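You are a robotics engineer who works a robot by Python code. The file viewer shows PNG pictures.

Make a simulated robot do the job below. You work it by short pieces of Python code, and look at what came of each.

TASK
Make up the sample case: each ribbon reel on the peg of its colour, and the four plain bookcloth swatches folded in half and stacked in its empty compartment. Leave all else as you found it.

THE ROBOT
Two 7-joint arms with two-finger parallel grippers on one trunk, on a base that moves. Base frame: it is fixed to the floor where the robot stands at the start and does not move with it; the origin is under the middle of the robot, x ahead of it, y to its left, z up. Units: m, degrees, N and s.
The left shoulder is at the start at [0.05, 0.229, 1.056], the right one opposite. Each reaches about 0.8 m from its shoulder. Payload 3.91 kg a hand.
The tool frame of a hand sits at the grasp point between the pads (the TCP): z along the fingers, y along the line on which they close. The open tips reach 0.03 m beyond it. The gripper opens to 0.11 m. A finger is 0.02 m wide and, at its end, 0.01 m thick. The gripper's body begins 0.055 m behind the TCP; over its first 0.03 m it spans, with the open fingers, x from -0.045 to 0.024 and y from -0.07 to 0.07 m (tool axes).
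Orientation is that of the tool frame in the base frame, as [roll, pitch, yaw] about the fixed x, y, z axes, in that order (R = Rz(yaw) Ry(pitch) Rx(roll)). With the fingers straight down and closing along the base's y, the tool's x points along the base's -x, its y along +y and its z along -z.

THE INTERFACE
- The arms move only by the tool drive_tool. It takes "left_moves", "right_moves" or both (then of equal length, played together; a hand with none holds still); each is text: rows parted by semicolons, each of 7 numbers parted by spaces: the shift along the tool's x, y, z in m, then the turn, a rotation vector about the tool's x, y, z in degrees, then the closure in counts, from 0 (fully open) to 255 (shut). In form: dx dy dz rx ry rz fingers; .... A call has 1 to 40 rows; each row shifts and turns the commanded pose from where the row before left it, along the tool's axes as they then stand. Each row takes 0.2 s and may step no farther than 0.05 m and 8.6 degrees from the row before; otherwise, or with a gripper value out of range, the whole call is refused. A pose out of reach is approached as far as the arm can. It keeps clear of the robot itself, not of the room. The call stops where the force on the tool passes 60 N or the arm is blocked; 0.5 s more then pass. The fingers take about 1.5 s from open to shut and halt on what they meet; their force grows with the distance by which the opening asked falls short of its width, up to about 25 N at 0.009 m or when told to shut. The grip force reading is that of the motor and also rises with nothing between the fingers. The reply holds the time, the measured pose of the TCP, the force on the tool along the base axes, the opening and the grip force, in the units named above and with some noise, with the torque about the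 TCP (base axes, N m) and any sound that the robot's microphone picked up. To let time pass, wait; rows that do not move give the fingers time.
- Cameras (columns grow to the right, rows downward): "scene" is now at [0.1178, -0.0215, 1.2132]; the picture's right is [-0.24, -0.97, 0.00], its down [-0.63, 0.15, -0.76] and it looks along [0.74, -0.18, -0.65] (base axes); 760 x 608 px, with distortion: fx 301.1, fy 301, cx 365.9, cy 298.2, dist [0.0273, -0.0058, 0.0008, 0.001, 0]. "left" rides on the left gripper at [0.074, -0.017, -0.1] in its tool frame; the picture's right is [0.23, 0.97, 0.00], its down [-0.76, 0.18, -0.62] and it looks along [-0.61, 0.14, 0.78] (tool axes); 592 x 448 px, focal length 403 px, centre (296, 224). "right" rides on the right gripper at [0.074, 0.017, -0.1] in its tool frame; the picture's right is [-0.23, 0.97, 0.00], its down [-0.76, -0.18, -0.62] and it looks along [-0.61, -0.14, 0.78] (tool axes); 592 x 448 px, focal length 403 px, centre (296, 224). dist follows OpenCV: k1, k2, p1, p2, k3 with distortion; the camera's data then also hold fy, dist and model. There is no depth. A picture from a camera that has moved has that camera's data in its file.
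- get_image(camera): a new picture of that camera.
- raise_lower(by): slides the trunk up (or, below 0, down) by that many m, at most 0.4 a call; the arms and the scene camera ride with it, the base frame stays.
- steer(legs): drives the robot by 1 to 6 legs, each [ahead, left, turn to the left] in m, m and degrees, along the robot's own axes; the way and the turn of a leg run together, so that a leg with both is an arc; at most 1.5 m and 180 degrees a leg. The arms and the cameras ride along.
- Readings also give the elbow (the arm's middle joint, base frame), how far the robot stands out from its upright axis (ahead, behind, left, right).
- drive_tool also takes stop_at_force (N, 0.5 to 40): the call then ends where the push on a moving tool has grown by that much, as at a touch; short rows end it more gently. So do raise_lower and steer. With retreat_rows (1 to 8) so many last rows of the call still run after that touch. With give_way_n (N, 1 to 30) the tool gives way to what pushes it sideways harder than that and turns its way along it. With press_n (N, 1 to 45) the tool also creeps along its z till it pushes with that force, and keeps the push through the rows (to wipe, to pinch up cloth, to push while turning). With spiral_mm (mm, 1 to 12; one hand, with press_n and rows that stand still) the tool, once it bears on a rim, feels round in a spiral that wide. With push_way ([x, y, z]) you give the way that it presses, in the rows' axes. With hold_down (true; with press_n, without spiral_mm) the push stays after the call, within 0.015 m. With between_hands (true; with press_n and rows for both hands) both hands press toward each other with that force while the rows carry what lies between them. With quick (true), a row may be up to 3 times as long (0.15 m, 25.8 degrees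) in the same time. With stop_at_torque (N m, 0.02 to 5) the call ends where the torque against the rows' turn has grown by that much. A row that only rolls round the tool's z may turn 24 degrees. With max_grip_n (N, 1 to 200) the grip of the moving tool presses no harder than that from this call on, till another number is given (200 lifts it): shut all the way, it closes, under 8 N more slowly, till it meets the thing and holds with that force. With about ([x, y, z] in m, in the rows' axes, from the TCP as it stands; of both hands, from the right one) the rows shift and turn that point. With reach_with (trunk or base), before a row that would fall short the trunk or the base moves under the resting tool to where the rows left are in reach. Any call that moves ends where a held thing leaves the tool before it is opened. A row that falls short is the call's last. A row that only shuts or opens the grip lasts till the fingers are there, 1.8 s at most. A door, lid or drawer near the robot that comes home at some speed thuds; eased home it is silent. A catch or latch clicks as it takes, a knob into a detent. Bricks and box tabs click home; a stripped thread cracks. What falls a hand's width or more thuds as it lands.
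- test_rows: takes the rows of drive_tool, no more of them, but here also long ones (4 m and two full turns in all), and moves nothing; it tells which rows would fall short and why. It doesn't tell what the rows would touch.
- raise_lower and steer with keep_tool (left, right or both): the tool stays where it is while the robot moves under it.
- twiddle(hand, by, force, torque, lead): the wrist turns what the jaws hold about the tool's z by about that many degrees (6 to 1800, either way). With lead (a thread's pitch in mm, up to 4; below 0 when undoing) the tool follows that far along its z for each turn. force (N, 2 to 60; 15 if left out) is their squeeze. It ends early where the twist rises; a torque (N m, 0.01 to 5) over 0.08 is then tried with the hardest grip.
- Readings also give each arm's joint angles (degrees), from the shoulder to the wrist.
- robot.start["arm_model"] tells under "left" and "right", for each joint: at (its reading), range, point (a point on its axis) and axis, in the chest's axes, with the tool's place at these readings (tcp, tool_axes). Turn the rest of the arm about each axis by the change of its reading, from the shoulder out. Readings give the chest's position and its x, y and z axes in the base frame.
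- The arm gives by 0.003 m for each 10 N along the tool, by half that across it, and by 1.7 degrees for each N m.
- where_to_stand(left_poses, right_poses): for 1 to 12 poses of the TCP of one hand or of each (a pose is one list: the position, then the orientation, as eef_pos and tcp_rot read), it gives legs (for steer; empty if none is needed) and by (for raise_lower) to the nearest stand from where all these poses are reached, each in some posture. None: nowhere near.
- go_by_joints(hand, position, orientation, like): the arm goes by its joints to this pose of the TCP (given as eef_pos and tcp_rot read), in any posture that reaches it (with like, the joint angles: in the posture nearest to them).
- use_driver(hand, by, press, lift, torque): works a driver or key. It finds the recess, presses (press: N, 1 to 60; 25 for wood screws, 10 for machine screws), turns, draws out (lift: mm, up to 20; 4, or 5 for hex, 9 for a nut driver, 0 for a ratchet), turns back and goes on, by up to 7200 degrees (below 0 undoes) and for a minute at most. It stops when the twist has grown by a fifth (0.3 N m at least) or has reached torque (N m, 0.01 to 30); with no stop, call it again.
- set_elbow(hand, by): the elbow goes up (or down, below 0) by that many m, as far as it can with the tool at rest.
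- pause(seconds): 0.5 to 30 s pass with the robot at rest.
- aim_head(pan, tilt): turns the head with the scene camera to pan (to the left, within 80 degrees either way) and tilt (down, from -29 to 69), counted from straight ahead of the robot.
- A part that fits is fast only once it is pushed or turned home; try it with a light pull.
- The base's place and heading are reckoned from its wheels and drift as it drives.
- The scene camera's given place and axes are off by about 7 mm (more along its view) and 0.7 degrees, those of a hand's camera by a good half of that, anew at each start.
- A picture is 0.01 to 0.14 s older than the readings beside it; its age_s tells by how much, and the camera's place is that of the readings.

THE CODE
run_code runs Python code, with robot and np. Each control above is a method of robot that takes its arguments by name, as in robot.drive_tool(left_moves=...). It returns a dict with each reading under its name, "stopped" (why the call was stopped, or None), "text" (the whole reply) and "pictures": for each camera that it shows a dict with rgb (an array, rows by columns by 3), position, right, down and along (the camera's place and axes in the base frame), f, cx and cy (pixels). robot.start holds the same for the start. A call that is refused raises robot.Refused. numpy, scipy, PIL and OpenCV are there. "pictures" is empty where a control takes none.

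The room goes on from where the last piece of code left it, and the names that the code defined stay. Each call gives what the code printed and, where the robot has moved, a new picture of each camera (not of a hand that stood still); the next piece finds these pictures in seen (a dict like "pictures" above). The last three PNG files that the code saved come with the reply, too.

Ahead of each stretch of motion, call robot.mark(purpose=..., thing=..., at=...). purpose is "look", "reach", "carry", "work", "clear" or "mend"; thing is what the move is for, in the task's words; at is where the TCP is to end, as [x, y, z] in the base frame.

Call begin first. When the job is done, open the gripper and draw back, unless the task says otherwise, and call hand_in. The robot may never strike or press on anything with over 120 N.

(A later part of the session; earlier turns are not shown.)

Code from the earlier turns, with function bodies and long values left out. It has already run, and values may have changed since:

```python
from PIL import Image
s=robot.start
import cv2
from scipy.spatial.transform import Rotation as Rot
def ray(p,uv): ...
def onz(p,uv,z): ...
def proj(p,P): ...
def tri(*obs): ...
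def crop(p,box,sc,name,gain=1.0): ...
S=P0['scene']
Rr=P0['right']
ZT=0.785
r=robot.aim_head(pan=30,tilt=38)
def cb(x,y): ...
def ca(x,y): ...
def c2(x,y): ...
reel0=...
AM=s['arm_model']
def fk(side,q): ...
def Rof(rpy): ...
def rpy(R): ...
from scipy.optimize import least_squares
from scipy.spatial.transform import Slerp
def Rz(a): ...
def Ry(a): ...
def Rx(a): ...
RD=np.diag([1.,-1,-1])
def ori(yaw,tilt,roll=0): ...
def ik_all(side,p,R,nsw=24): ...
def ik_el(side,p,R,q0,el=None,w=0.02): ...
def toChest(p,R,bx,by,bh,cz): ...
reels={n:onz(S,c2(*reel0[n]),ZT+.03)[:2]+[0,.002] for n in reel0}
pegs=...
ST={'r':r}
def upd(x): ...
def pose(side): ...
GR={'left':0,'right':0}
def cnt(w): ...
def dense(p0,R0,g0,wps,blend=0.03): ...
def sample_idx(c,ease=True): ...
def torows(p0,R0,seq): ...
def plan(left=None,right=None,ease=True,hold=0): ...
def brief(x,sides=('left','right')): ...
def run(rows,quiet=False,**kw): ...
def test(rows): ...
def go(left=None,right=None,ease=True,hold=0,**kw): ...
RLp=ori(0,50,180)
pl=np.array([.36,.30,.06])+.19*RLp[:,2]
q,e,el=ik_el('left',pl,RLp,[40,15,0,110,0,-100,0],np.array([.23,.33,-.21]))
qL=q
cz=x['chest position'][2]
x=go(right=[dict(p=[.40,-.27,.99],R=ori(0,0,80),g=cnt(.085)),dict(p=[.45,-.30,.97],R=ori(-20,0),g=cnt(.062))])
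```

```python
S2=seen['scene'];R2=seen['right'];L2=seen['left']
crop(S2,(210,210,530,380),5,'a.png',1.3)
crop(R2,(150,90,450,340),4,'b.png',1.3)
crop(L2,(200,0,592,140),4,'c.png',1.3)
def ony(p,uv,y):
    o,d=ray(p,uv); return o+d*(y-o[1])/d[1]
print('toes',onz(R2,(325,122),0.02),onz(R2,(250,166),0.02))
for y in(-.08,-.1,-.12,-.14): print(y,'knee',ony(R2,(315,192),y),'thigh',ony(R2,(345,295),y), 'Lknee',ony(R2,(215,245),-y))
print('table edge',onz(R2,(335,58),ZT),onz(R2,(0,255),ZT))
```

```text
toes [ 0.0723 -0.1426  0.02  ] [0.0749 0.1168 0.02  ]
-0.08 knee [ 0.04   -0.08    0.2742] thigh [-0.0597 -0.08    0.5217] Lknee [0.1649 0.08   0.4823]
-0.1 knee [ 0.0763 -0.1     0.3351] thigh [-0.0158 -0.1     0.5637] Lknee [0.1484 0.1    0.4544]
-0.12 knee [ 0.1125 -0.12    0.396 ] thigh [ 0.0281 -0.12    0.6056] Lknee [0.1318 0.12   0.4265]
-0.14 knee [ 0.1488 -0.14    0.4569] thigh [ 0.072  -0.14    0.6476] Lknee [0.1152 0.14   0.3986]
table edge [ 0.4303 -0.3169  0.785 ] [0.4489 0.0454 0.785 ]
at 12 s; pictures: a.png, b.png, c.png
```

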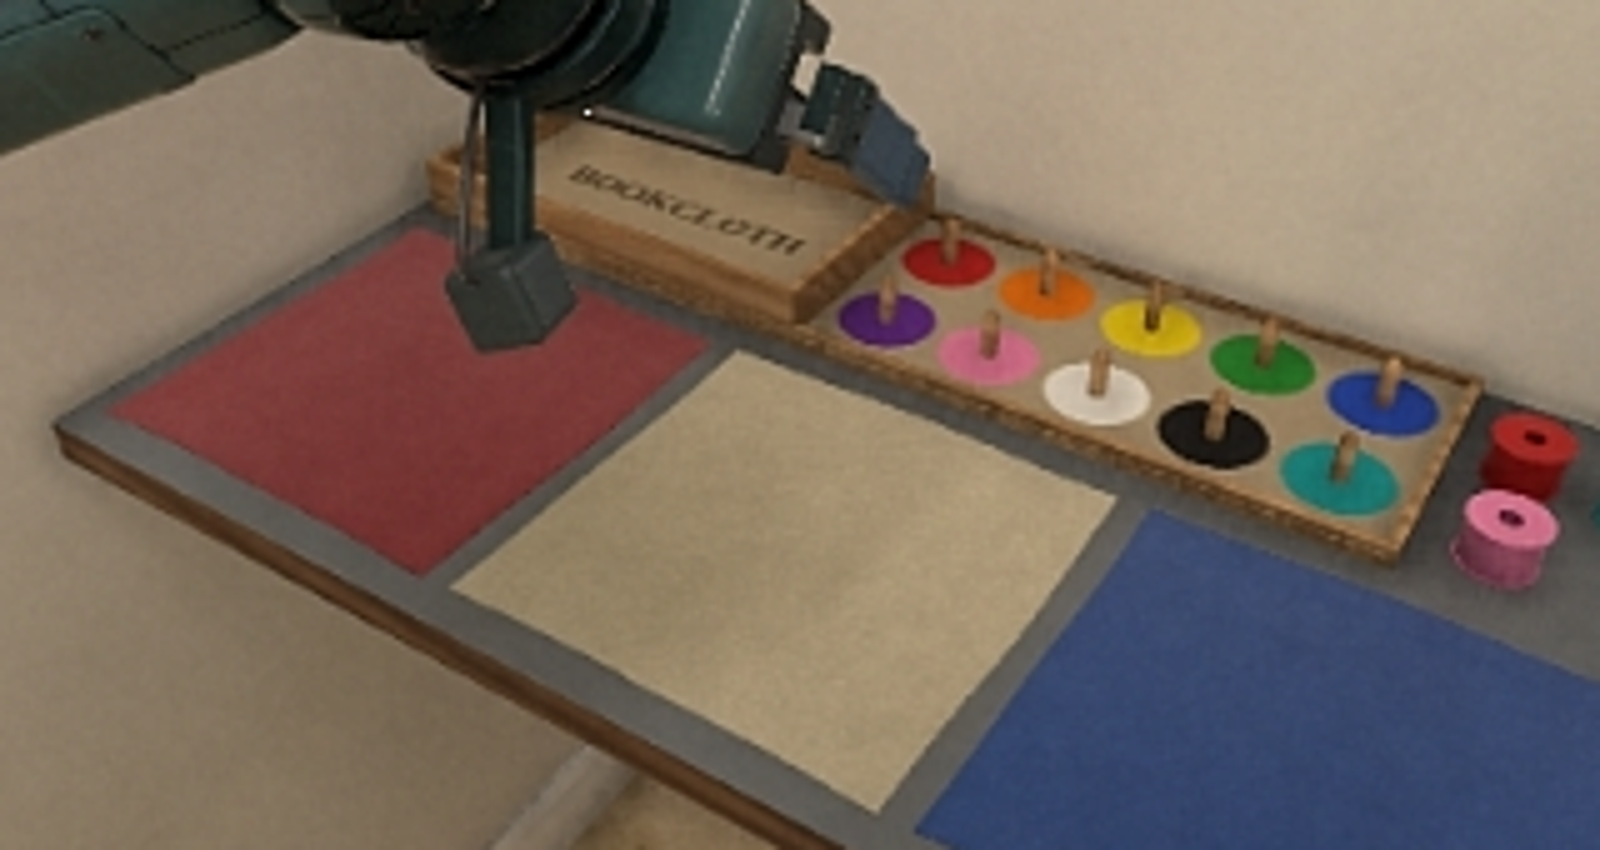

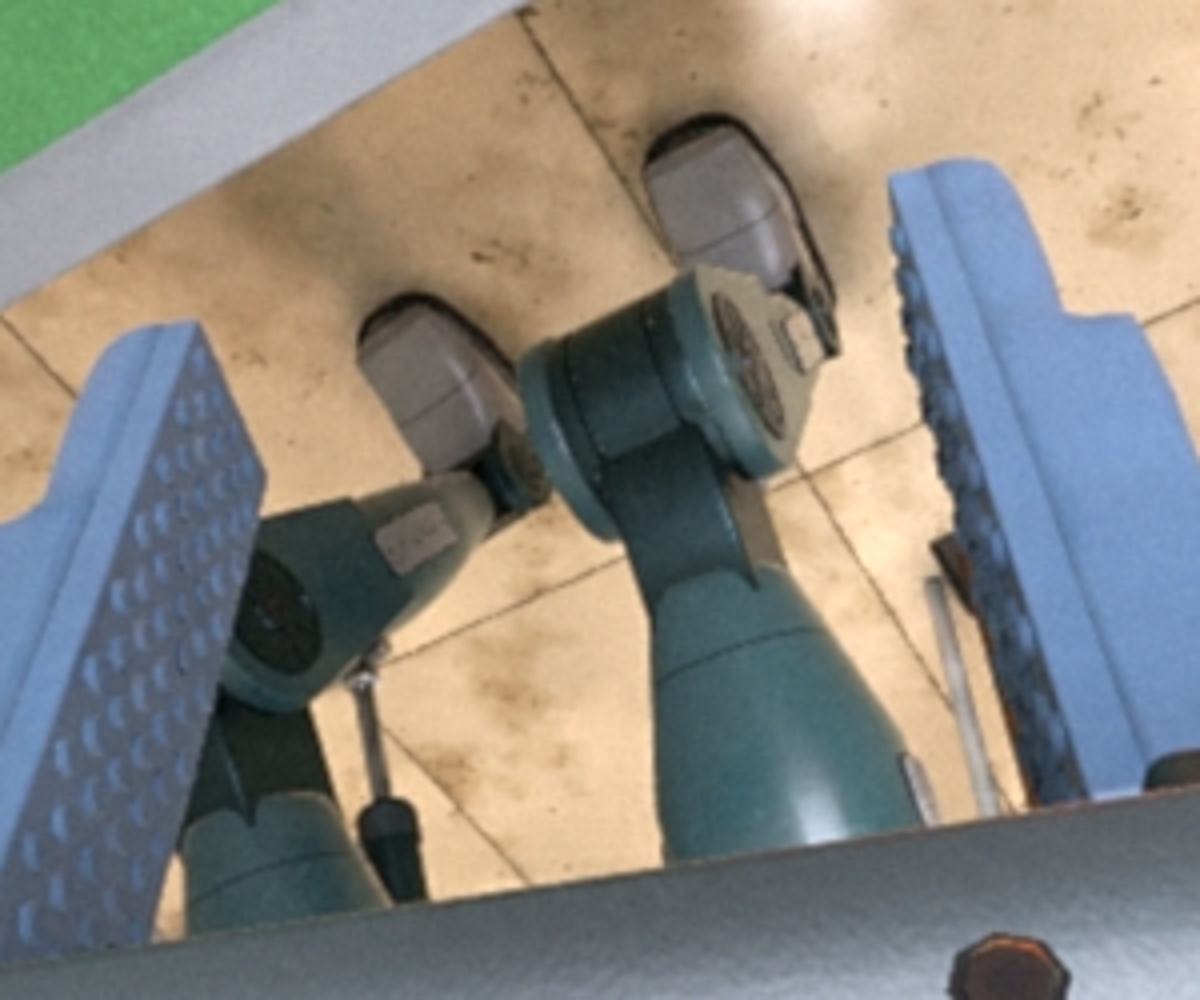

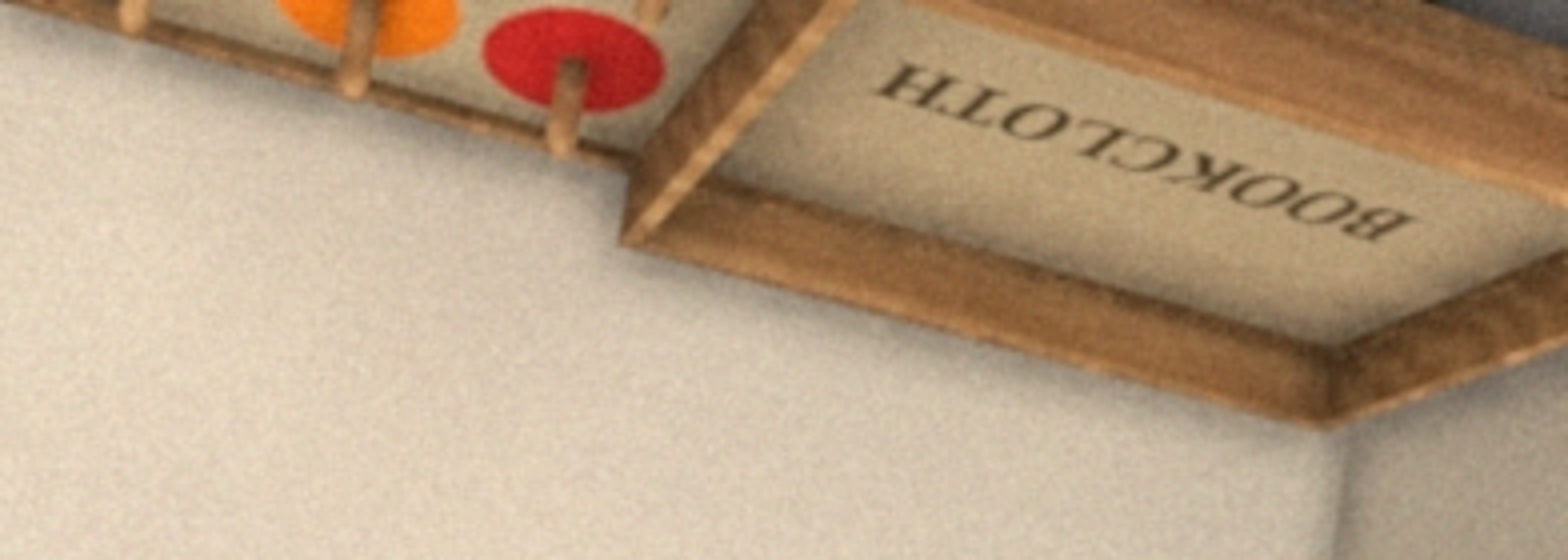

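```python
def a2(x,y): return (210+x/5-.4,210+y/5-.4)
def l2(x,y): return (200+x/4-.375,y/4-.375)
print('red disc',tri((S2,a2(949,262)),(L2,l2(574,61))))
print('red peg tip',tri((S2,a2(952,218)),(L2,l2(560,158))))
print('orange peg tip',tri((S2,a2(1051,248)),(L2,l2(350,98))))
print('H',tri((S2,a2(790,247)),(L2,l2(905,82))))
print('B',tri((S2,a2(585,176)),(L2,l2(1378,222))))
print('far right top',tri((S2,a2(935,172)),(L2,l2(620,243))))
for z in(.825,.83,.835):
    print(z,'FR',onz(L2,l2(620,243),z),'FL',onz(L2,l2(1330,432),z),'NL',onz(S2,a2(425,160),z),'NR',onz(S2,a2(797,293),z))
print('NR bottom',onz(S2,a2(797,322),.793),'case NR',onz(S2,a2(1395,565),ZT), 'case NL',onz(S2,a2(430,203),ZT))
print('tableNL',onz(S2,a2(55,425),ZT))
for n,uv in dict(r1=(105,412),r2=(421,577),r3=(712,342),r4=(413,229),c1=(448,587),c2=(878,813),c3=(1117,497),c4=(738,349),b1=(914,831),b4=(1153,509)).items(): print(n,onz(S2,a2(*uv),ZT))
pg=dict(red=(949,262),orange=(1047,293),yellow=(1150,328),green=(1262,364),blue=(1383,403),purple=(887,319),pink=(989,355),white=(1096,393),black=(1213,434),teal=(1339,478))
for n in pg: print(n,onz(S2,a2(*pg[n]),.795))
print('red reel',onz(S2,a2(1535,438),.815),'pink reel',onz(S2,a2(1512,517),.815))
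# wall corner line
for uv in [(303,0),(312,90),(319,170)]:
    o,d=ray(S2,uv);print(d[1]/d[0])
print(tri((S2,(319,170)),(L2,(534,125))))
```

```text
red disc (array([0.8692, 0.3648, 0.8024]), [0.0056, 0.0056])
red peg tip (array([0.876 , 0.3674, 0.8299]), [0.0056, 0.0056])
orange peg tip (array([0.8663, 0.2984, 0.8333]), [0.0059, 0.0059])
H (array([0.8274, 0.4564, 0.8078]), [0.0054, 0.0054])
B (array([1.0068, 0.7525, 0.6976]), [0.0059, 0.0059])
far right top (array([0.9286, 0.4033, 0.8273]), [0.0066, 0.0066])
0.825 FR [0.9192 0.3995 0.825 ] FL [0.9308 0.6853 0.825 ] NL [0.7871 0.718  0.825 ] NR [0.7677 0.4171 0.825 ]
0.83 FR [0.9089 0.3973 0.83  ] FL [0.9203 0.6776 0.83  ] NL [0.78  0.711 0.83 ] NR [0.7608 0.4132 0.83  ]
0.835 FR [0.8986 0.3951 0.835 ] FL [0.9098 0.6699 0.835 ] NL [0.7729 0.704  0.835 ] NR [0.7539 0.4093 0.835 ]
NR bottom [0.783  0.4256 0.793 ] case NR [0.7514 0.0613 0.785 ] case NL [0.7959 0.7287 0.785 ]
tableNL [0.4917 0.7419 0.785 ]
r1 [0.5142 0.7276 0.785 ]
r2 [0.4981 0.4801 0.785 ]
r3 [0.7483 0.4655 0.785 ]
r4 [0.7621 0.7148 0.785 ]
c1 [0.4992 0.4637 0.785 ]
c2 [0.4827 0.2154 0.785 ]
c3 [0.732  0.2004 0.785 ]
c4 [0.7499 0.4478 0.785 ]
b1 [0.482  0.1981 0.785 ]
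b4 [0.7322 0.1806 0.785 ]
red [0.8907 0.3737 0.795 ]
orange [0.8874 0.3047 0.795 ]
yellow [0.8816 0.2358 0.795 ]
green [0.8777 0.1666 0.795 ]
blue [0.8737 0.097  0.795 ]
purple [0.8109 0.3781 0.795 ]
pink [0.8065 0.3083 0.795 ]
white [0.802 0.24  0.795]
black [0.7978 0.1707 0.795 ]
teal [0.7938 0.1016 0.795 ]
red reel [0.8515 0.0196 0.815 ] pink reel [0.7786 0.019  0.815 ]
0.796138983165503
0.7935286483920484
0.7954277646685133
(array([-0.5951, -0.4791,  1.5239]), [0.0296, 0.0296])
at 12 s; pictures: none, as the robot has not moved
```

```python
robot.mark(purpose="reach",thing="blue ribbon reel",at=[0.74,-0.08,0.82])
x=upd(robot.set_elbow(hand='left',by=-0.17));brief(x);print(x['stands out'])
if x['left_elbow'][1]<0.375:
    x=upd(robot.steer(legs=[[0.265,0.29,-3.6]]));brief(x);print(x['stands out'])
    x=upd(robot.aim_head(pan=0,tilt=42))
```

```text
t 13.6 stopped None chest [0.0, 0.0, 1.141] base [-0.002, -0.0009, 0.1]
  left [0.5052, 0.3, 1.0776] [-179.7, 49.9, -179.5] F [-1.2, -1.2, -0.2] w 0.1099 gf 0.1 el [0.2392, 0.3569, 0.93] q [37.9, 24.2, 1.1, 123.7, 25.3, -109.1, 13.3]
  right [0.4497, -0.2997, 0.9701] [-179.9, 0.0, -20.1] F [-0.8, 1.5, 1.7] w 0.0637 gf 0.1 el [0.2201, -0.487, 1.1072] q [76.4, 59.6, -69.2, 104.2, -94.4, 100.3, 63.0]
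[0.54, 0.3, 0.42, 0.56]
t 16.7 stopped None chest [0.2711, 0.2817, 1.1411] base [0.2717, 0.2823, -3.6]
  left [0.795, 0.5488, 1.0777] [-179.8, 50.0, 176.3] F [-0.9, -1.3, -0.2] w 0.1099 gf 0.0 el [0.532, 0.6231, 0.9311] q [37.8, 24.4, 1.1, 123.6, 25.8, -108.8, 13.1]
  right [0.7013, -0.0457, 0.97] [-179.8, 0.1, -23.7] F [-0.4, 1.6, 1.9] w 0.0637 gf 0.0 el [0.4598, -0.2177, 1.107] q [76.4, 59.6, -69.2, 104.1, -94.4, 100.3, 63.0]
[0.54, 0.3, 0.42, 0.56]
at 18 s; pictures: scene, right, left
```

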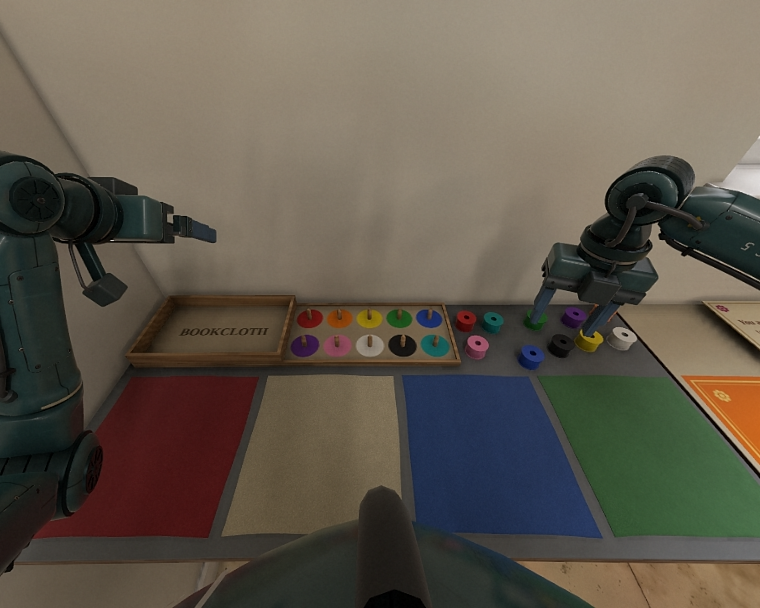

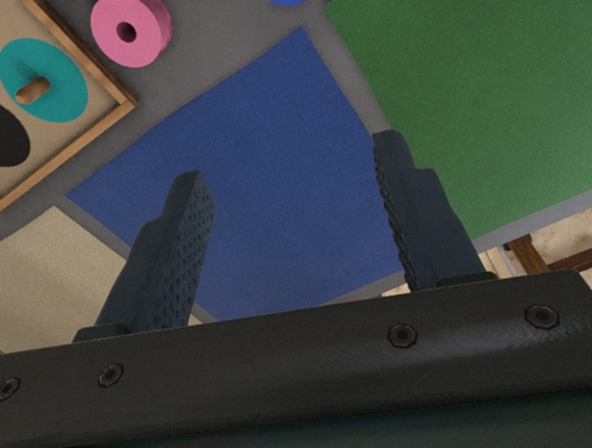

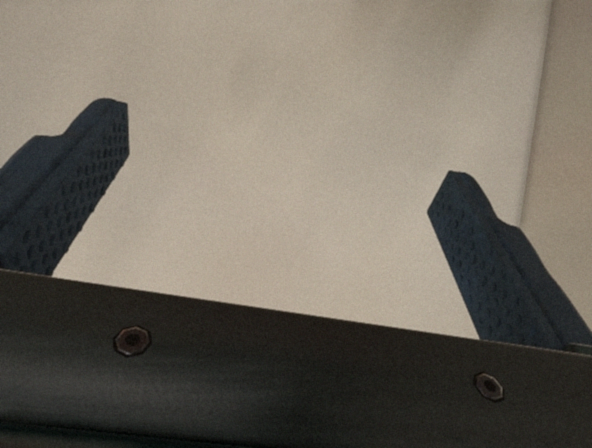

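```python
S3=seen['scene'];R3=seen['right']
print({k:v for k,v in S3.items() if k!='rgb'})
def camtool(side,pic,x):
    p=np.array(x[side+'_eef_pos']);R=Rof(x[side+'_tcp_rot'])
    return dict(position=R.T@(pic['position']-p),right=R.T@pic['right'],down=R.T@pic['down'],along=R.T@pic['along'],f=pic['f'],cx=pic['cx'],cy=pic['cy'])
CT=camtool('right',Rr,s);print(CT);print(camtool('right',R3,ST['r']))
def draw(p,pts,box,sc,name,gain=1.):
    a=np.clip(p['rgb'].astype(float)*gain,0,255).astype(np.uint8)
    im=np.array(Image.fromarray(a).crop(box).resize((int((box[2]-box[0])*sc),int((box[3]-box[1])*sc)),Image.BICUBIC))
    for u,v in pts: cv2.drawMarker(im,(int((u+.5-box[0])*sc),int((v+.5-box[1])*sc)),(255,0,255),cv2.MARKER_CROSS,14,1)
    Image.fromarray(im).save(name)
def tips(w): return [[sx*.01,sy*w/2,.03] for sy in(-1,1) for sx in(1,-1)]
print(proj(CT,tips(.1099)),proj(CT,tips(.0637)))
draw(Rr,proj(CT,tips(.1099)),(100,100,500,260),4,'a.png',1.3)
draw(R2,proj(CT,tips(.0637)),(100,100,500,260),4,'b.png',1.1)
crop(S3,(270,285,650,385),4.2,'c.png',1.3)
```

```text
{'position': array([0.3904, 0.2746, 1.2954]), 'right': array([-0.0622, -0.9981,  0.    ]), 'down': array([-0.6675,  0.0416, -0.7434]), 'along': array([ 0.742 , -0.0462, -0.6688]), 'f': 301.1, 'cx': 365.9, 'cy': 298.2, 'fy': 301.0, 'dist': array([ 0.0273, -0.0058,  0.0008,  0.001 ,  0.    ]), 'model': 'radial', 'age_s': 0.028}
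{'position': array([ 0.0725,  0.0181, -0.1002]), 'right': array([-0.2281,  0.9736, -0.0012]), 'down': array([-0.762 , -0.1794, -0.6222]), 'along': array([-0.606 , -0.141 ,  0.7828]), 'f': 403.3, 'cx': 296.0, 'cy': 224.0}
{'position': array([ 0.0743,  0.016 , -0.1001]), 'right': array([-0.2281,  0.9737, -0.0004]), 'down': array([-0.7612, -0.1785, -0.6234]), 'along': array([-0.607 , -0.1418,  0.7819]), 'f': 403.3, 'cx': 296.0, 'cy': 224.0}
[[142.7874 169.4492]
 [165.5814 211.4238]
 [445.8329 104.091 ]
 [445.9974 155.9006]] [[201.1737 156.857 ]
 [219.9826 200.6522]
 [376.4781 119.0489]
 [382.2447 168.5238]]
at 18 s; pictures: a.png, b.png, c.png
```

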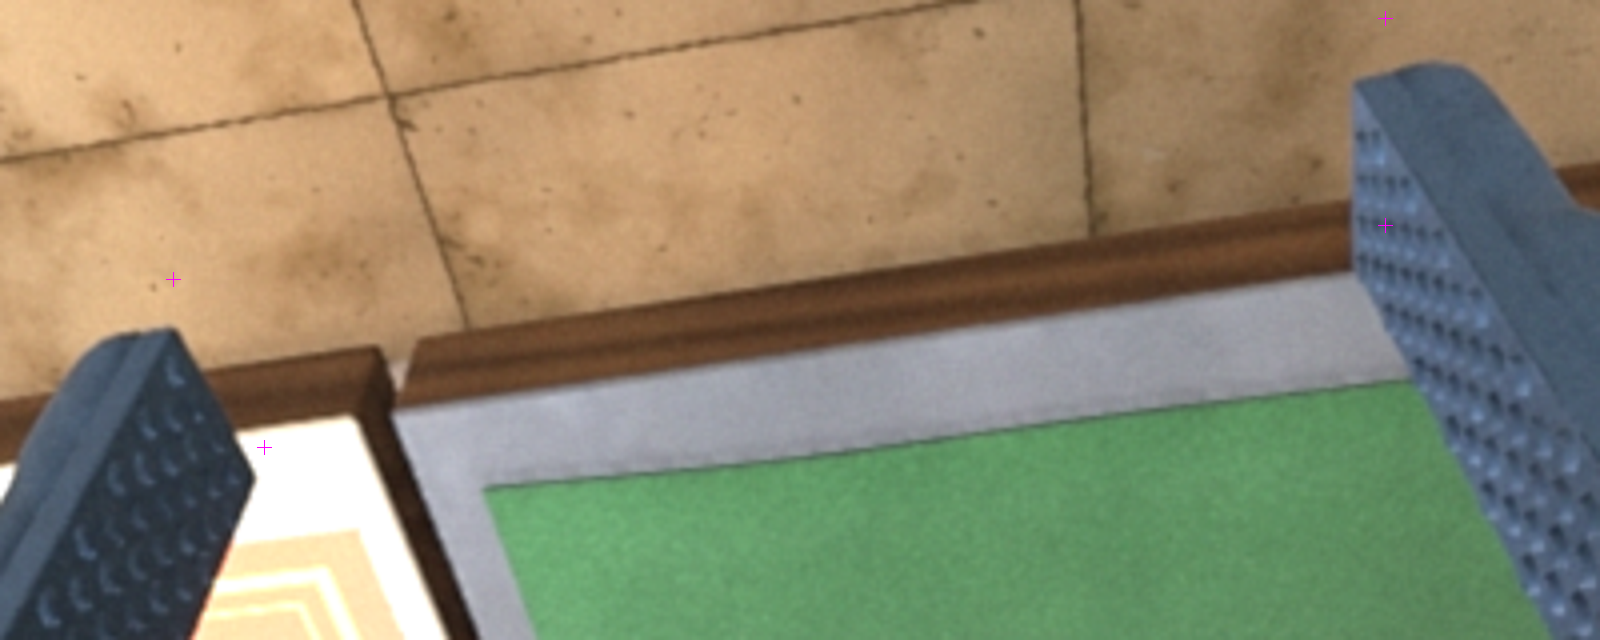

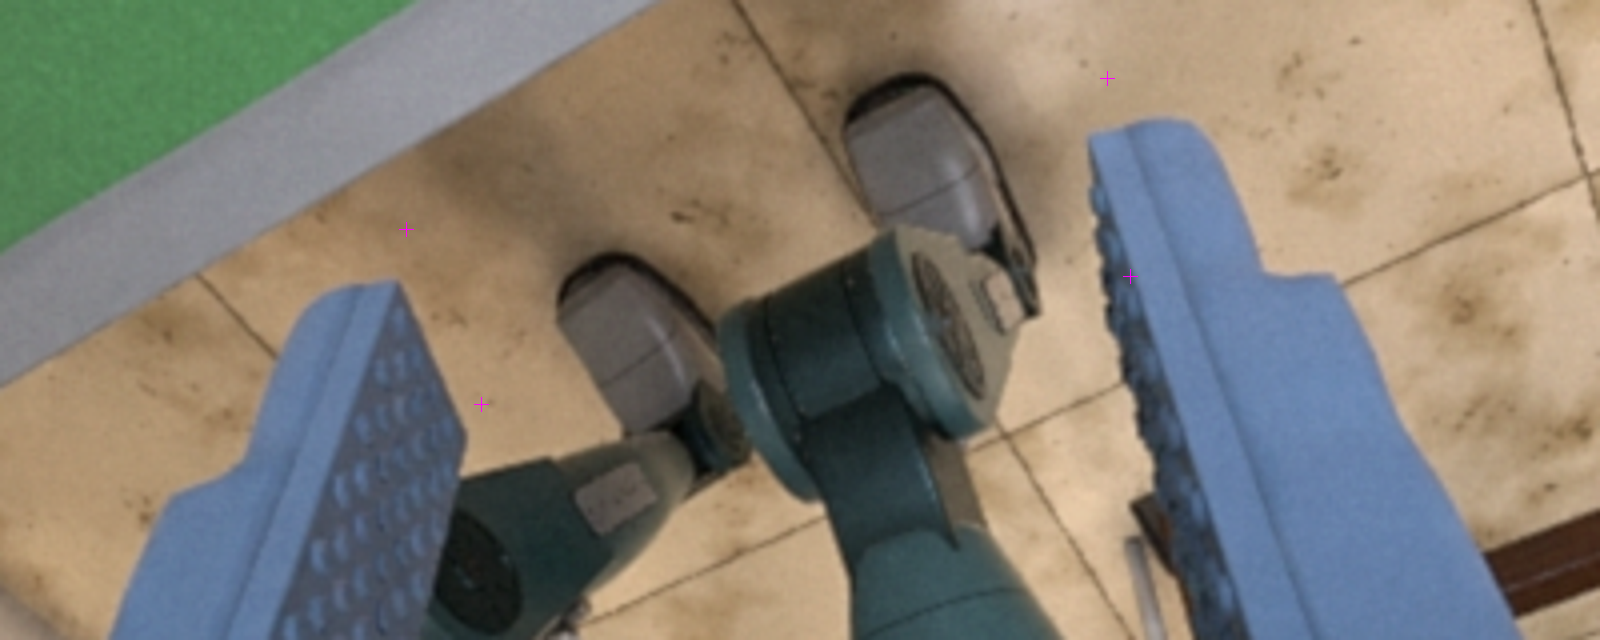

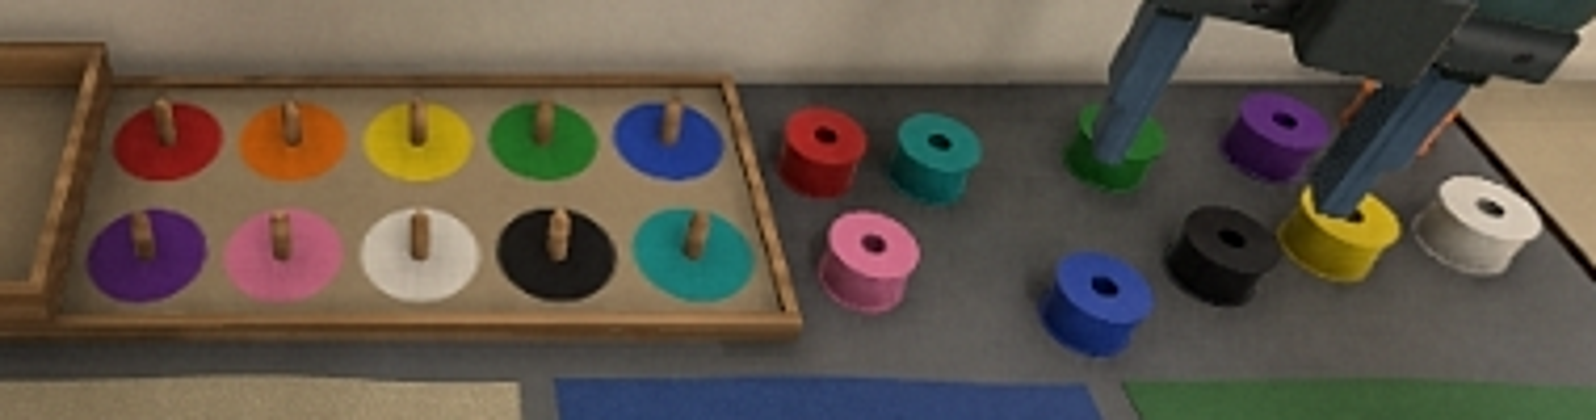

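```python
def nomcam(side):
    sg=1 if side=='right' else -1
    r_=np.array([-0.2281*sg,0.9737,-0.0007*sg]);a_=np.array([-0.6065,-0.1414*sg,0.7824]);a_/=np.linalg.norm(a_);r_-=a_*(r_@a_);r_/=np.linalg.norm(r_)
    return dict(position=np.array([.074,.017*sg,-.1]),right=r_,down=np.cross(a_,r_),along=a_,f=403.3,cx=296.,cy=224.)
def adj(c,v):
    Q=Rot.from_rotvec(v[3:6]).as_matrix();d=dict(c);d['position']=c['position']+v[:3]
    for k in('right','down','along'): d[k]=Q@c[k]
    return d
obsF=[(.1099,-1,1,(142.8,181.5)),(.1099,-1,-1,(163.3,219)),(.1099,1,1,(437.8,120.3)),(.1099,1,-1,(437.6,167.5)),(.0637,-1,1,(198.8,169.8)),(.0637,-1,-1,(216.3,208.8)),(.0637,1,1,(371.5,133.8))]
def resF(v):
    c=adj(nomcam('right'),v)
    return np.concatenate([(proj(c,[sx*v[6],sy*(w/2+v[8]),v[7]])-uv)/.7 for w,sy,sx,uv in obsF]+[v[:3]/.003,v[3:6]/.005,[(v[7]-.03)/.001,v[8]/.0007]])
o=least_squares(resF,[0,0,0,0,0,0,.009,.03,0]);print(o.x,o.fun)
VC={'right':o.x[:6]}
def handcam(side,pic,x):
    "calibrated camera from the told tool pose"
    c=adj(nomcam(side),VC[side]);p=np.array(x[side+'_eef_pos']);R=Rof(x[side+'_tcp_rot'])
    d=dict(c);d['rgb']=pic['rgb'];d['position']=p+R@c['position']
    for k in('right','down','along'): d[k]=R@c[k]
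    return d
def c3(x,y): return (270+x/4.2-.38,285+y/4.2-.38)
rl3=dict(red=(825,135),teal=(939,142),pink=(874,244),blue=(1105,287),black=(1231,238),purple=(1286,121),white=(1491,208))
for n in rl3: print(n,onz(S3,c3(*rl3[n]),.815))
pg3=dict(red=(168,141),orange=(293,141),yellow=(418,141),green=(543,141),blue=(668,141),purple=(147,255),pink=(284,255),white=(420,255),black=(556,255),teal=(693,255))
for n in pg3: print('peg',n,onz(S3,c3(*pg3[n]),.795))
H3=handcam('right',R3,ST['r'])
print('pink hole',tri((H3,(125.5,32)),(S3,c3(*rl3['pink']))),tri((R3,(125.5,32)),(S3,c3(*rl3['pink']))))
print('blue corner',tri((H3,(303,26)),(S3,(528.7,376.5))))
print('teal disc',tri((H3,(44,80)),(S3,c3(*pg3['teal']))))
print(onz(H3,(303,26),ZT),onz(H3,(65,195),ZT),onz(H3,(55,205),ZT))
```

```text
[ 0.0038  0.0037 -0.0015  0.      0.0007 -0.0046  0.0095  0.0302  0.0005] [-0.4009 -0.3543  0.1278  0.3487 -0.1702  0.1327  0.874  -0.8853  0.3919 -0.2986  0.1008  0.4989 -0.7733  0.5004  1.2702  1.2307 -0.4969  0.0069
  0.1452 -0.91    0.1656  0.7105]
red [0.848  0.0229 0.815 ]
teal [ 0.8394 -0.0349  0.815 ]
pink [0.7738 0.0223 0.815 ]
blue [ 0.7423 -0.0762  0.815 ]
black [ 0.7678 -0.1504  0.815 ]
purple [ 0.8439 -0.2227  0.815 ]
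white [ 0.7793 -0.2866  0.815 ]
peg red [0.8847 0.3743 0.795 ]
peg orange [0.8804 0.3056 0.795 ]
peg yellow [0.8761 0.2368 0.795 ]
peg green [0.8718 0.1682 0.795 ]
peg blue [0.8676 0.0996 0.795 ]
peg purple [0.805  0.3786 0.795 ]
peg pink [0.8006 0.3098 0.795 ]
peg white [0.7963 0.2415 0.795 ]
peg black [0.7921 0.1732 0.795 ]
peg teal [0.788  0.1045 0.795 ]
pink hole (array([0.7764, 0.0214, 0.8127]), [0.0008, 0.0008]) (array([0.7742, 0.024 , 0.8168]), [0.0019, 0.0019])
blue corner (array([ 0.7104, -0.0625,  0.7845]), [0.0015, 0.0015])
teal disc (array([0.7919, 0.1028, 0.7901]), [0.0, 0.0])
[ 0.7115 -0.0615  0.785 ] [0.7254 0.1815 0.785 ] [0.7244 0.1979 0.785 ]
at 18 s; pictures: none, as the robot has not moved
```

```python
reels.update({n:onz(S3,c3(*rl3[n]),.8135)[:2] for n in rl3})
reels['green']=np.array([.843,-.134]);reels['yellow']=np.array([.780,-.216]);reels['orange']=np.array([.858,-.298])
pegs={n:onz(S3,c3(*pg3[n]),.792)[:2] for n in pg3}
TILT=32
def shoulder(side):
    x=ST['r'];return np.array(x['chest position'])+np.array(x['chest axes']).T@[.05,.229 if side=='left' else -.229,0]
def azim(xy,side='right'):
    sh=shoulder(side);return np.degrees(np.arctan2(xy[1]-sh[1],xy[0]-sh[0]))
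def gpose(xy,yaw,z0=ZT,tilt=None):
    R=ori(yaw,tilt or TILT);return np.r_[xy,z0+.0185]-.020*R[:,2],R
def topview(c,cen,z,half=.04,res=.00025,yaw=0):
    n=int(2*half/res);a=(np.arange(n)-(n-1)/2)*res
    Fw,Lf=np.meshgrid(-a,-a,indexing='ij');cs,sn=np.cos(np.radians(yaw)),np.sin(np.radians(yaw))
    P=np.stack([cen[0]+cs*Fw-sn*Lf,cen[1]+sn*Fw+cs*Lf,np.full_like(Fw,z)],-1).reshape(-1,3)
    uv=fproj(c,P).reshape(n,n,2).astype(np.float32)
    return cv2.remap(c['rgb'],uv[...,0],uv[...,1],cv2.INTER_CUBIC)
def fproj(c,P):
    Q=P-c['position'];zc=Q@c['along'];x_=Q@c['right']/zc;y_=Q@c['down']/zc
    if 'dist' in c and c['dist'] is not None:
        k1,k2,p1,p2,k3=c['dist'];r2=x_*x_+y_*y_;k=1+k1*r2+k2*r2*r2+k3*r2**3
        x_,y_=x_*k+2*p1*x_*y_+p2*(r2+2*x_*x_),y_*k+p1*(r2+2*y_*y_)+2*p2*x_*y_
    return np.stack([c['cx']+c['f']*x_,c['cy']+c.get('fy',c['f'])*y_],-1)
p,R=gpose(reels['blue'],-12)
robot.mark(purpose="reach",thing="blue ribbon reel",at=[float(a) for a in p])
rows=plan(right=[dict(p=p+[0,0,.06],R=R,g=cnt(.06))]);test(rows)
x=run(rows)
```

```text
7 rows: every row is in reach
t 20.0 stopped None chest [0.2715, 0.282, 1.1411] base [0.2719, 0.2825, -3.6]
  right [0.7324, -0.0751, 0.8801] [179.7, -32.1, -11.9] F [-0.2, 2.5, 1.5] w 0.0607 gf 0.0 el [0.4021, -0.24, 1.0841] q [60.7, 69.5, -75.4, 116.1, -133.2, 65.9, 62.5]
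  extra: ["right joints allow a turn about the tool's z of: [160.0, -240.0]"]
at 20 s; pictures: scene, right
```

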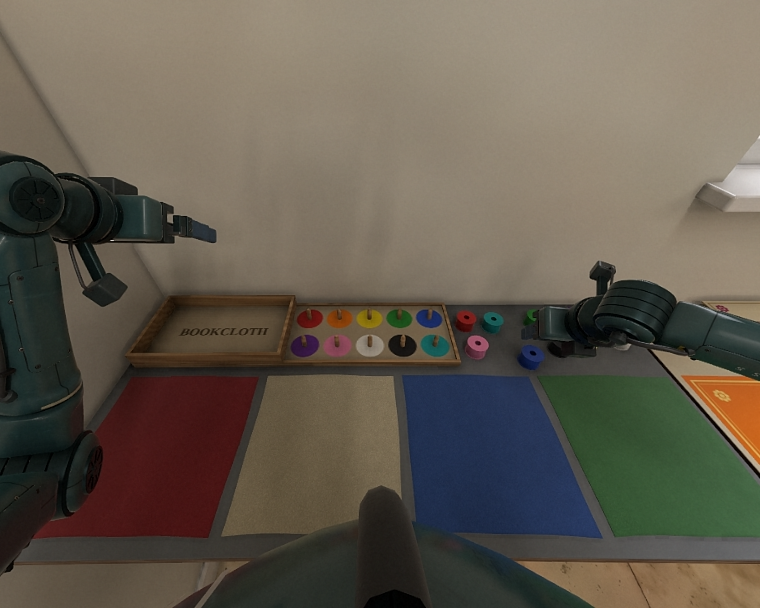

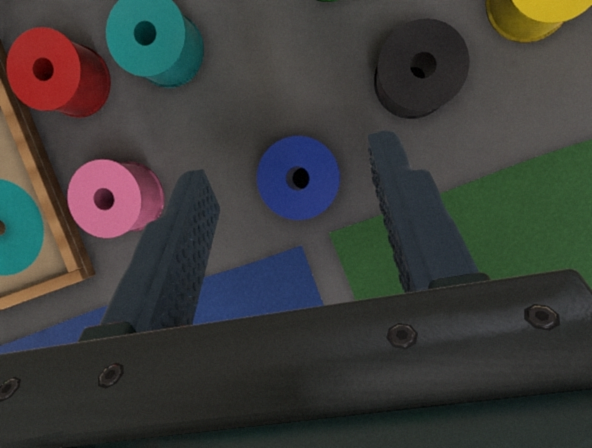

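```python
from scipy.ndimage import map_coordinates,gaussian_filter
def circ_score(c,img,xy,z,rad,ang):
    e=np.stack([np.cos(ang),np.sin(ang),0*ang],1);C=np.r_[xy,z]
    a=fproj(c,C+e*(rad-.0005));b=fproj(c,C+e*(rad+.0005))
    A=np.stack([map_coordinates(img[...,k],[a[:,1],a[:,0]],order=1,mode='nearest') for k in range(3)],1)
    B=np.stack([map_coordinates(img[...,k],[b[:,1],b[:,0]],order=1,mode='nearest') for k in range(3)],1)
    return np.sqrt(np.linalg.norm(A-B,axis=1)).mean()
ANG=np.linspace(0,2*np.pi,72,endpoint=False)
from scipy.optimize import minimize
def fitcirc(c,xy,z,radii,rng=.006,step=.001,freer=False):
    img=gaussian_filter(c['rgb'].astype(float),(.6,.6,0))
    f=lambda v:-sum(circ_score(c,img,v[:2],z,r_,ANG) for r_ in (v[2:] if freer else radii))
    g=np.arange(-rng,rng+1e-9,step);ex=list(radii) if freer else []
    best=min(([xy[0]+a,xy[1]+b]+ex for a in g for b in g),key=lambda v:f(np.array(v)))
    best=np.array(best);o=minimize(f,best,method='Nelder-Mead',options=dict(initial_simplex=np.vstack([best,best+np.eye(len(best))*.0006]),xatol=2e-5,fatol=1e-4))
    return o.x,-o.fun
def back(c,P,z): return onz(c,fproj(c,np.array(P,float)),z)
H4=handcam('right',seen['right'],ST['r']);print(camtool('right',seen['right'],ST['r'])['position'])
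ZR=.813
for n in('blue','pink','red','teal','black'):
    v,sc=fitcirc(H4,reels[n],ZR,[.02,.0052],freer=True);print(n,v,round(sc,2),v[:2]-reels[n])
v3,_=fitcirc(H3,reels['pink'],ZR,[.02,.0052],freer=True);v4,_=fitcirc(H4,reels['pink'],ZR,[.02,.0052],freer=True)
print(v3,tri((H3,fproj(H3,np.r_[v3[:2],ZR])),(H4,fproj(H4,np.r_[v4[:2],ZR]))))
print(tri((H3,(303,26)),(H4,(303.5,246))),tri((H3,(135,103)),(H4,(94,272))))
crop(H4,(0,0,400,300),3.5,'a.png',1.4)
```

```text
[ 0.0744  0.0159 -0.0997]
blue [ 0.7469 -0.0766  0.0201  0.0056] 13.7 [0.0036 0.0007]
pink [0.7763 0.0196 0.0202 0.0056] 21.0 [ 0.0014 -0.0019]
red [0.8473 0.0204 0.0201 0.0056] 15.87 [-0.0021 -0.0018]
teal [ 0.8399 -0.0357  0.0201  0.0057] 14.68 [-0.0009  0.0001]
black [ 0.7713 -0.1489  0.02    0.0057] 10.36 [0.0024 0.0027]
[0.7768 0.0215 0.0204 0.0057] (array([0.7774, 0.0246, 0.8054]), [0.0005, 0.0005])
(array([ 0.7109, -0.0612,  0.7807]), [0.0003, 0.0003]) (array([0.7431, 0.0782, 0.7645]), [0.0021, 0.0021])
at 20 s; pictures: a.png
```

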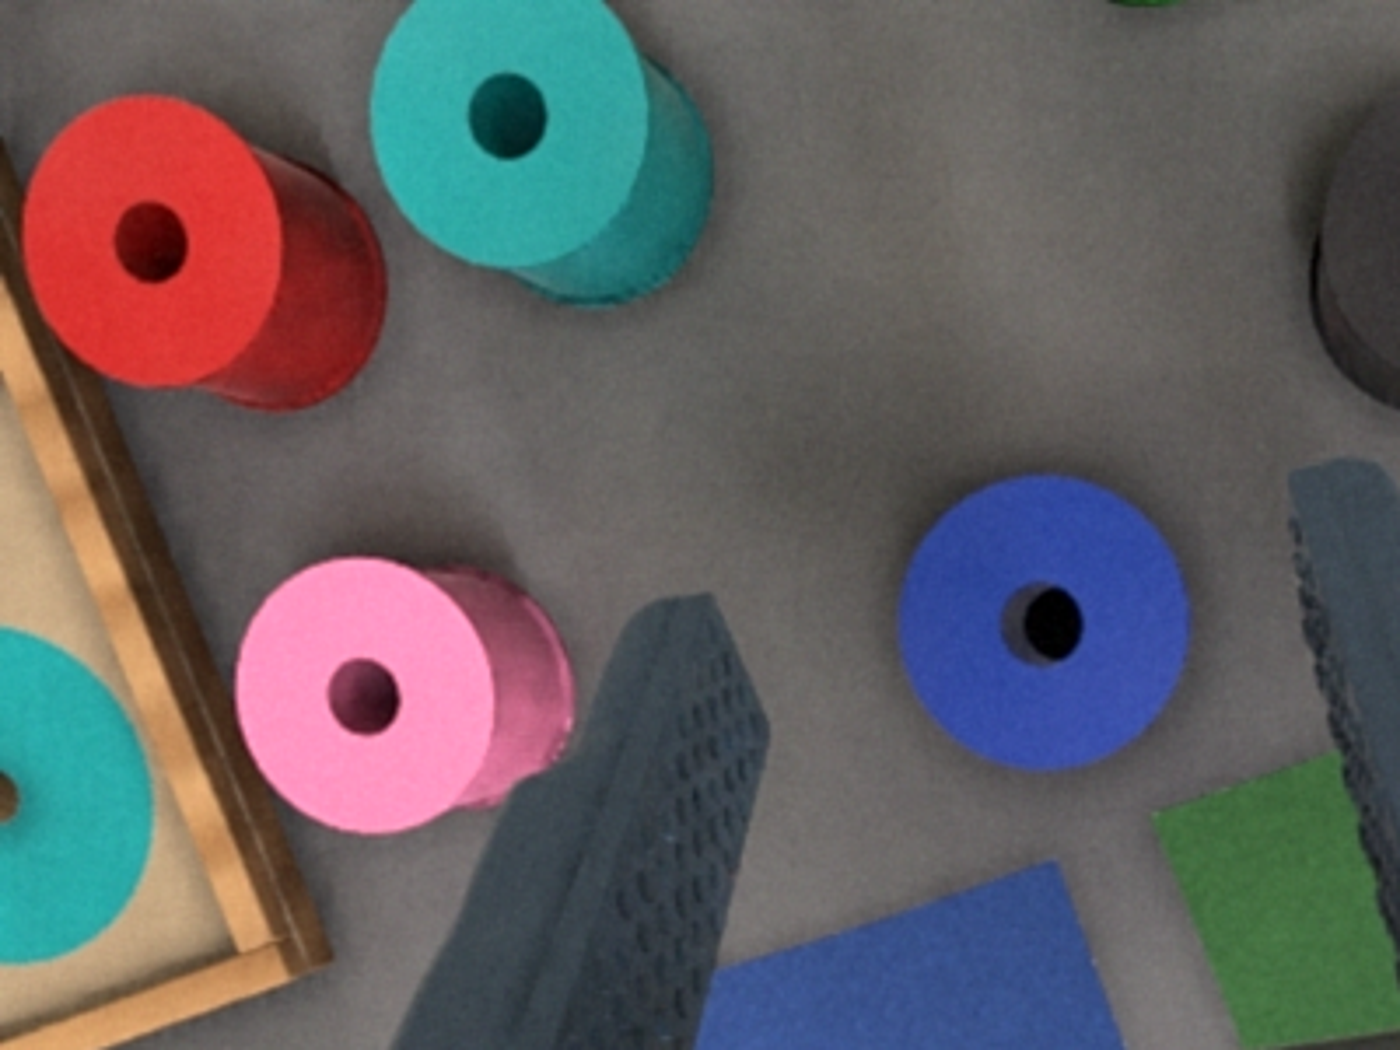

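```python
for n in('blue','pink','red','teal','black'): reels[n]=fitcirc(H4,reels[n],ZR,[.0201,.0056])[0]
# reel height from the lower flange of red and teal
for n in('red','teal','pink'):
    img=gaussian_filter(H4['rgb'].astype(float),(.6,.6,0));d=H4['position'][:2]-reels[n];a0=np.arctan2(d[1],d[0])
    zs=np.arange(.775,.795,.0005);sc=[circ_score(H4,img,reels[n],z,.0201,a0+np.linspace(-1,1,30)) for z in zs];print(n,ZR-zs[int(np.argmax(sc))])
cR=adj(nomcam('right'),VC['right'])
def onx(p,uv,x_):
    o,d=ray(p,uv); return o+d*(x_-o[0])/d[0]
for xx in(.008,.01): print('finger step',onx(cR,(433,169),xx),onx(cR,(416,168),xx),onx(cR,(400,133),xx),onx(cR,(468,275),xx),'half opening',.0637/2)
p,R=gpose(reels['blue'],-12)
robot.mark(purpose="reach",thing="blue ribbon reel",at=[float(a) for a in p])
x=go(right=[dict(p=p+[0,0,.03],g=cnt(.056),v=.025),dict(p=p,v=.015)])
```

```text
red 0.02650000000000119
teal 0.026000000000001244
pink 0.026000000000001244
finger step [0.008  0.0468 0.0032] [0.008  0.0423 0.0055] [0.008  0.0423 0.0295] [ 0.008   0.043  -0.0399] half opening 0.03185
finger step [0.01   0.0461 0.0002] [0.01   0.0417 0.0024] [0.01   0.0417 0.0257] [ 0.01    0.0423 -0.0417] half opening 0.03185
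t 21.7 stopped None chest [0.2716, 0.282, 1.1411] base [0.2719, 0.2825, -3.6]
  right [0.7372, -0.0741, 0.8207] [179.8, -32.1, -12.0] F [-0.2, 2.3, 1.3] w 0.0577 gf 0.1 el [0.41, -0.231, 1.0599] q [54.5, 65.7, -77.6, 110.2, -140.6, 59.7, 65.4]
  extra: ["right joints allow a turn about the tool's z of: [150.0, -260.0]"]
at 22 s; pictures: scene, right
```

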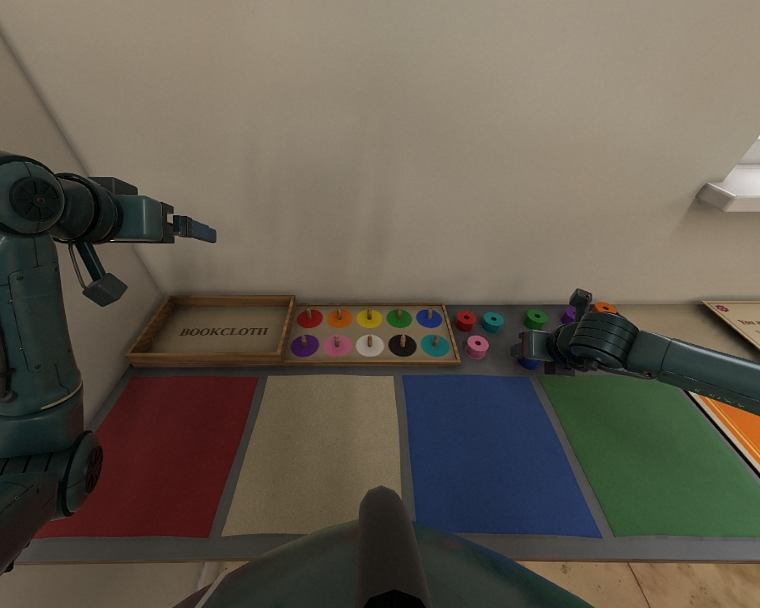

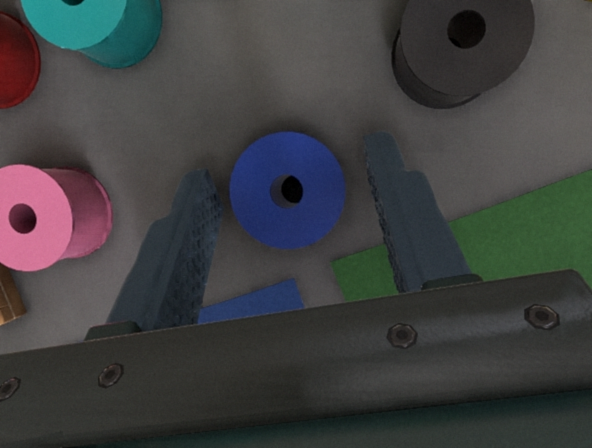

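```python
H5=handcam('right',seen['right'],ST['r'])
for n in('blue','pink','black'):
    v4,_=fitcirc(H4,reels[n],ZR,[.0201,.0056],rng=.002,freer=True);v5,_=fitcirc(H5,reels[n],ZR,[.0201,.0056],rng=.003,freer=True)
    X,e=tri((H4,fproj(H4,np.r_[v4[:2],ZR])),(H5,fproj(H5,np.r_[v5[:2],ZR])))
    h4,h5=H4['position'][2],H5['position'][2];k4,k5=v4[2]/(h4-ZR),v5[2]/(h5-ZR);z=(k4*h4-k5*h5)/(k4-k5)
    print(n,v4,v5,X,e,'z from size',z,'r',k4*(h4-z))
print(tri((H4,(303.5,246)),(H5,(294.5,278.5))),tri((H4,(329.5,232.5)),(H5,(331.5,262))))
```

```text
blue [ 0.7469 -0.0766  0.0201  0.0056] [ 0.7471 -0.0767  0.0197  0.0056] [ 0.7471 -0.0762  0.8096] [0.0, 0.0] z from size 0.8035800609611232 r 0.02110675965510223
pink [0.7763 0.0196 0.0202 0.0056] [0.776  0.0177 0.0198 0.0056] [0.7778 0.0244 0.8051] [0.0, 0.0] z from size 0.8039221318134446 r 0.021102662930040594
black [ 0.7713 -0.1489  0.02    0.0057] [ 0.7709 -0.1476  0.0196  0.0056] [ 0.7731 -0.152   0.8016] [0.0, 0.0] z from size 0.8033410630330644 r 0.021007781211178852
(array([ 0.7112, -0.0607,  0.7789]), [0.0006, 0.0006]) (array([ 0.7127, -0.0781,  0.7808]), [0.0, 0.0])
at 22 s; pictures: none, as the robot has not moved
```

```python
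ZT=.779;ZR=.806;RR_=.021;RH=.0058
for n in('blue','pink','red','teal','black'): reels[n]=back(H4,np.r_[reels[n],.813],ZR)[:2]
def gpose(xy,yaw,z0=None,tilt=None):
    R=ori(yaw,tilt or TILT);return np.r_[xy,(ZT if z0 is None else z0)+.021]-.020*R[:,2],R
def grip(side,c,n=1,**kw):
    return run({side:['0 0 0 0 0 0 %d'%c]*n},**kw)
p,R=gpose(reels['blue'],-12)
rows=plan(right=[dict(p=p)]);rows['right']+=['0 0 0 0 0 0 %d'%cnt(.03)]
x=run(rows)
Hg=handcam('right',robot.get_image(camera='right')['pictures']['right'],x);xg=x
if .036<x['right_gripper_width']<.045:
    ph,Rh=gpose(pegs['blue'],5,.835)
    robot.mark(purpose="carry",thing="blue ribbon reel",at=[float(a) for a in ph-[0,0,.048]])
    x=go(right=[dict(p=p+[0,0,.07],b=.025),dict(p=ph+[0,0,.012],R=Rh,b=.02),dict(p=ph)])
```

```text
t 22.5 stopped None chest [0.2715, 0.2821, 1.1411] base [0.2719, 0.2825, -3.6]
  right [0.7363, -0.0741, 0.8177] [179.8, -32.2, -12.0] F [0.1, 2.1, 3.1] w 0.0409 gf 25.0 el [0.4101, -0.231, 1.0589] q [54.1, 65.7, -77.7, 110.1, -141.1, 59.3, 65.7]
  extra: ["right joints allow a turn about the tool's z of: [150.0, -260.0]"]
t 24.8 stopped None chest [0.2716, 0.282, 1.1415] base [0.2719, 0.2825, -3.6]
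  right [0.8599, 0.0977, 0.8726] [179.9, -31.8, 4.9] F [-0.4, 2.4, 1.3] w 0.0409 gf 25.1 el [0.547, -0.123, 1.047] q [68.5, 34.1, -78.3, 87.8, -131.1, 66.3, 48.9]
  extra: ["right joints allow a turn about the tool's z of: [150.0, -250.0]"]
at 25 s; pictures: scene, right
```

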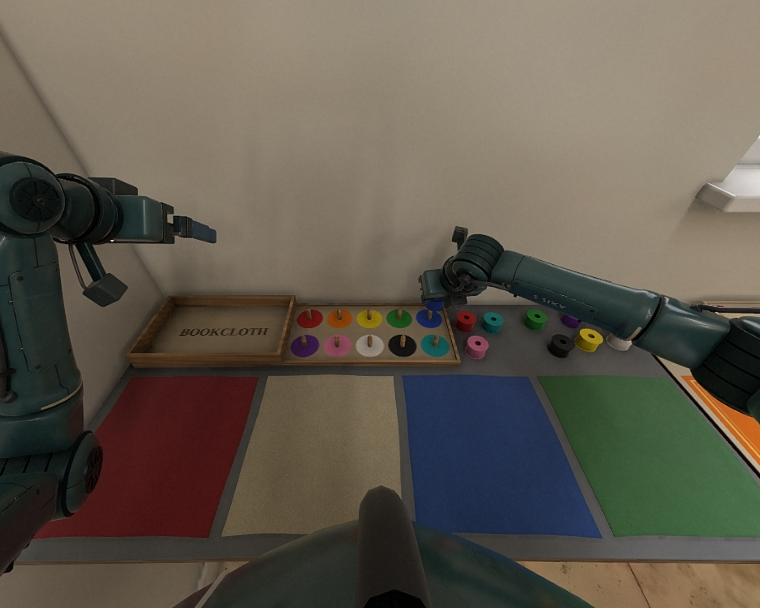

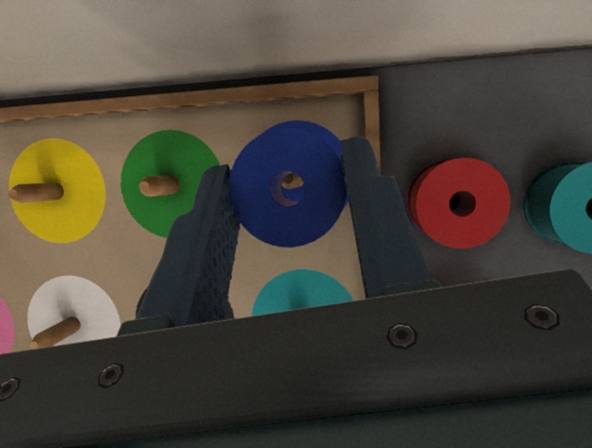

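```python
H6=handcam('right',seen['right'],ST['r']);x6=ST['r']
crop(H6,(0,100,400,370),4,'a.png',1.6)
v,_=fitcirc(H6,reels['red'],ZR,[RR_,RH],freer=True);print('red reel',v,reels['red'],'z top',H6['position'][2]-(H6['position'][2]-ZR)*RR_/v[2])
ZF=.787
for n in('yellow','green','white','teal','blue'):
    v,sc=fitcirc(H6,pegs[n],ZF,[.029],freer=True);print(n,v,sc,v[:2]-pegs[n])
v,_=fitcirc(H3,pegs['teal'],ZF,[.029],freer=True);print('H3 teal',v)
p,R=pose('right');c=p+.02*R[:,2]
v,_=fitcirc(H6,c[:2],c[2]+.006,[RR_,RH],freer=True);print('held',v,v[:2]-c[:2],c)
pg_,Rg_=np.array(xg['right_eef_pos']),Rof(xg['right_tcp_rot']);c=pg_+.02*Rg_[:,2]
v,_=fitcirc(Hg,c[:2],c[2]+.006,[RR_,RH],freer=True);print('at grasp',v,v[:2]-c[:2],c)
```

```text
red reel [0.8541 0.0255 0.021  0.0059] [0.8511 0.0246] z top 0.8058547806911471
yellow [0.8812 0.241  0.0296] 6.194542446953596 [0.0022 0.0044]
green [0.8776 0.1723 0.0296] 5.880987618726351 [0.0029 0.0047]
white [0.8029 0.245  0.0294] 5.151600796310055 [0.0042 0.0038]
teal [0.7967 0.1075 0.0286] 3.5952771852174568 [0.0063 0.0041]
blue [0.8733 0.1037 0.0305] 3.4496102709067955 [0.0028 0.0051]
H3 teal [0.7914 0.107  0.0296]
held [0.8709 0.0983 0.0205 0.006 ] [ 0.0005 -0.0003] [0.8704 0.0986 0.8556]
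at grasp [ 0.747  -0.0767  0.0206  0.0059] [ 0.0003 -0.0003] [ 0.7467 -0.0764  0.8008]
at 25 s; pictures: a.png
```

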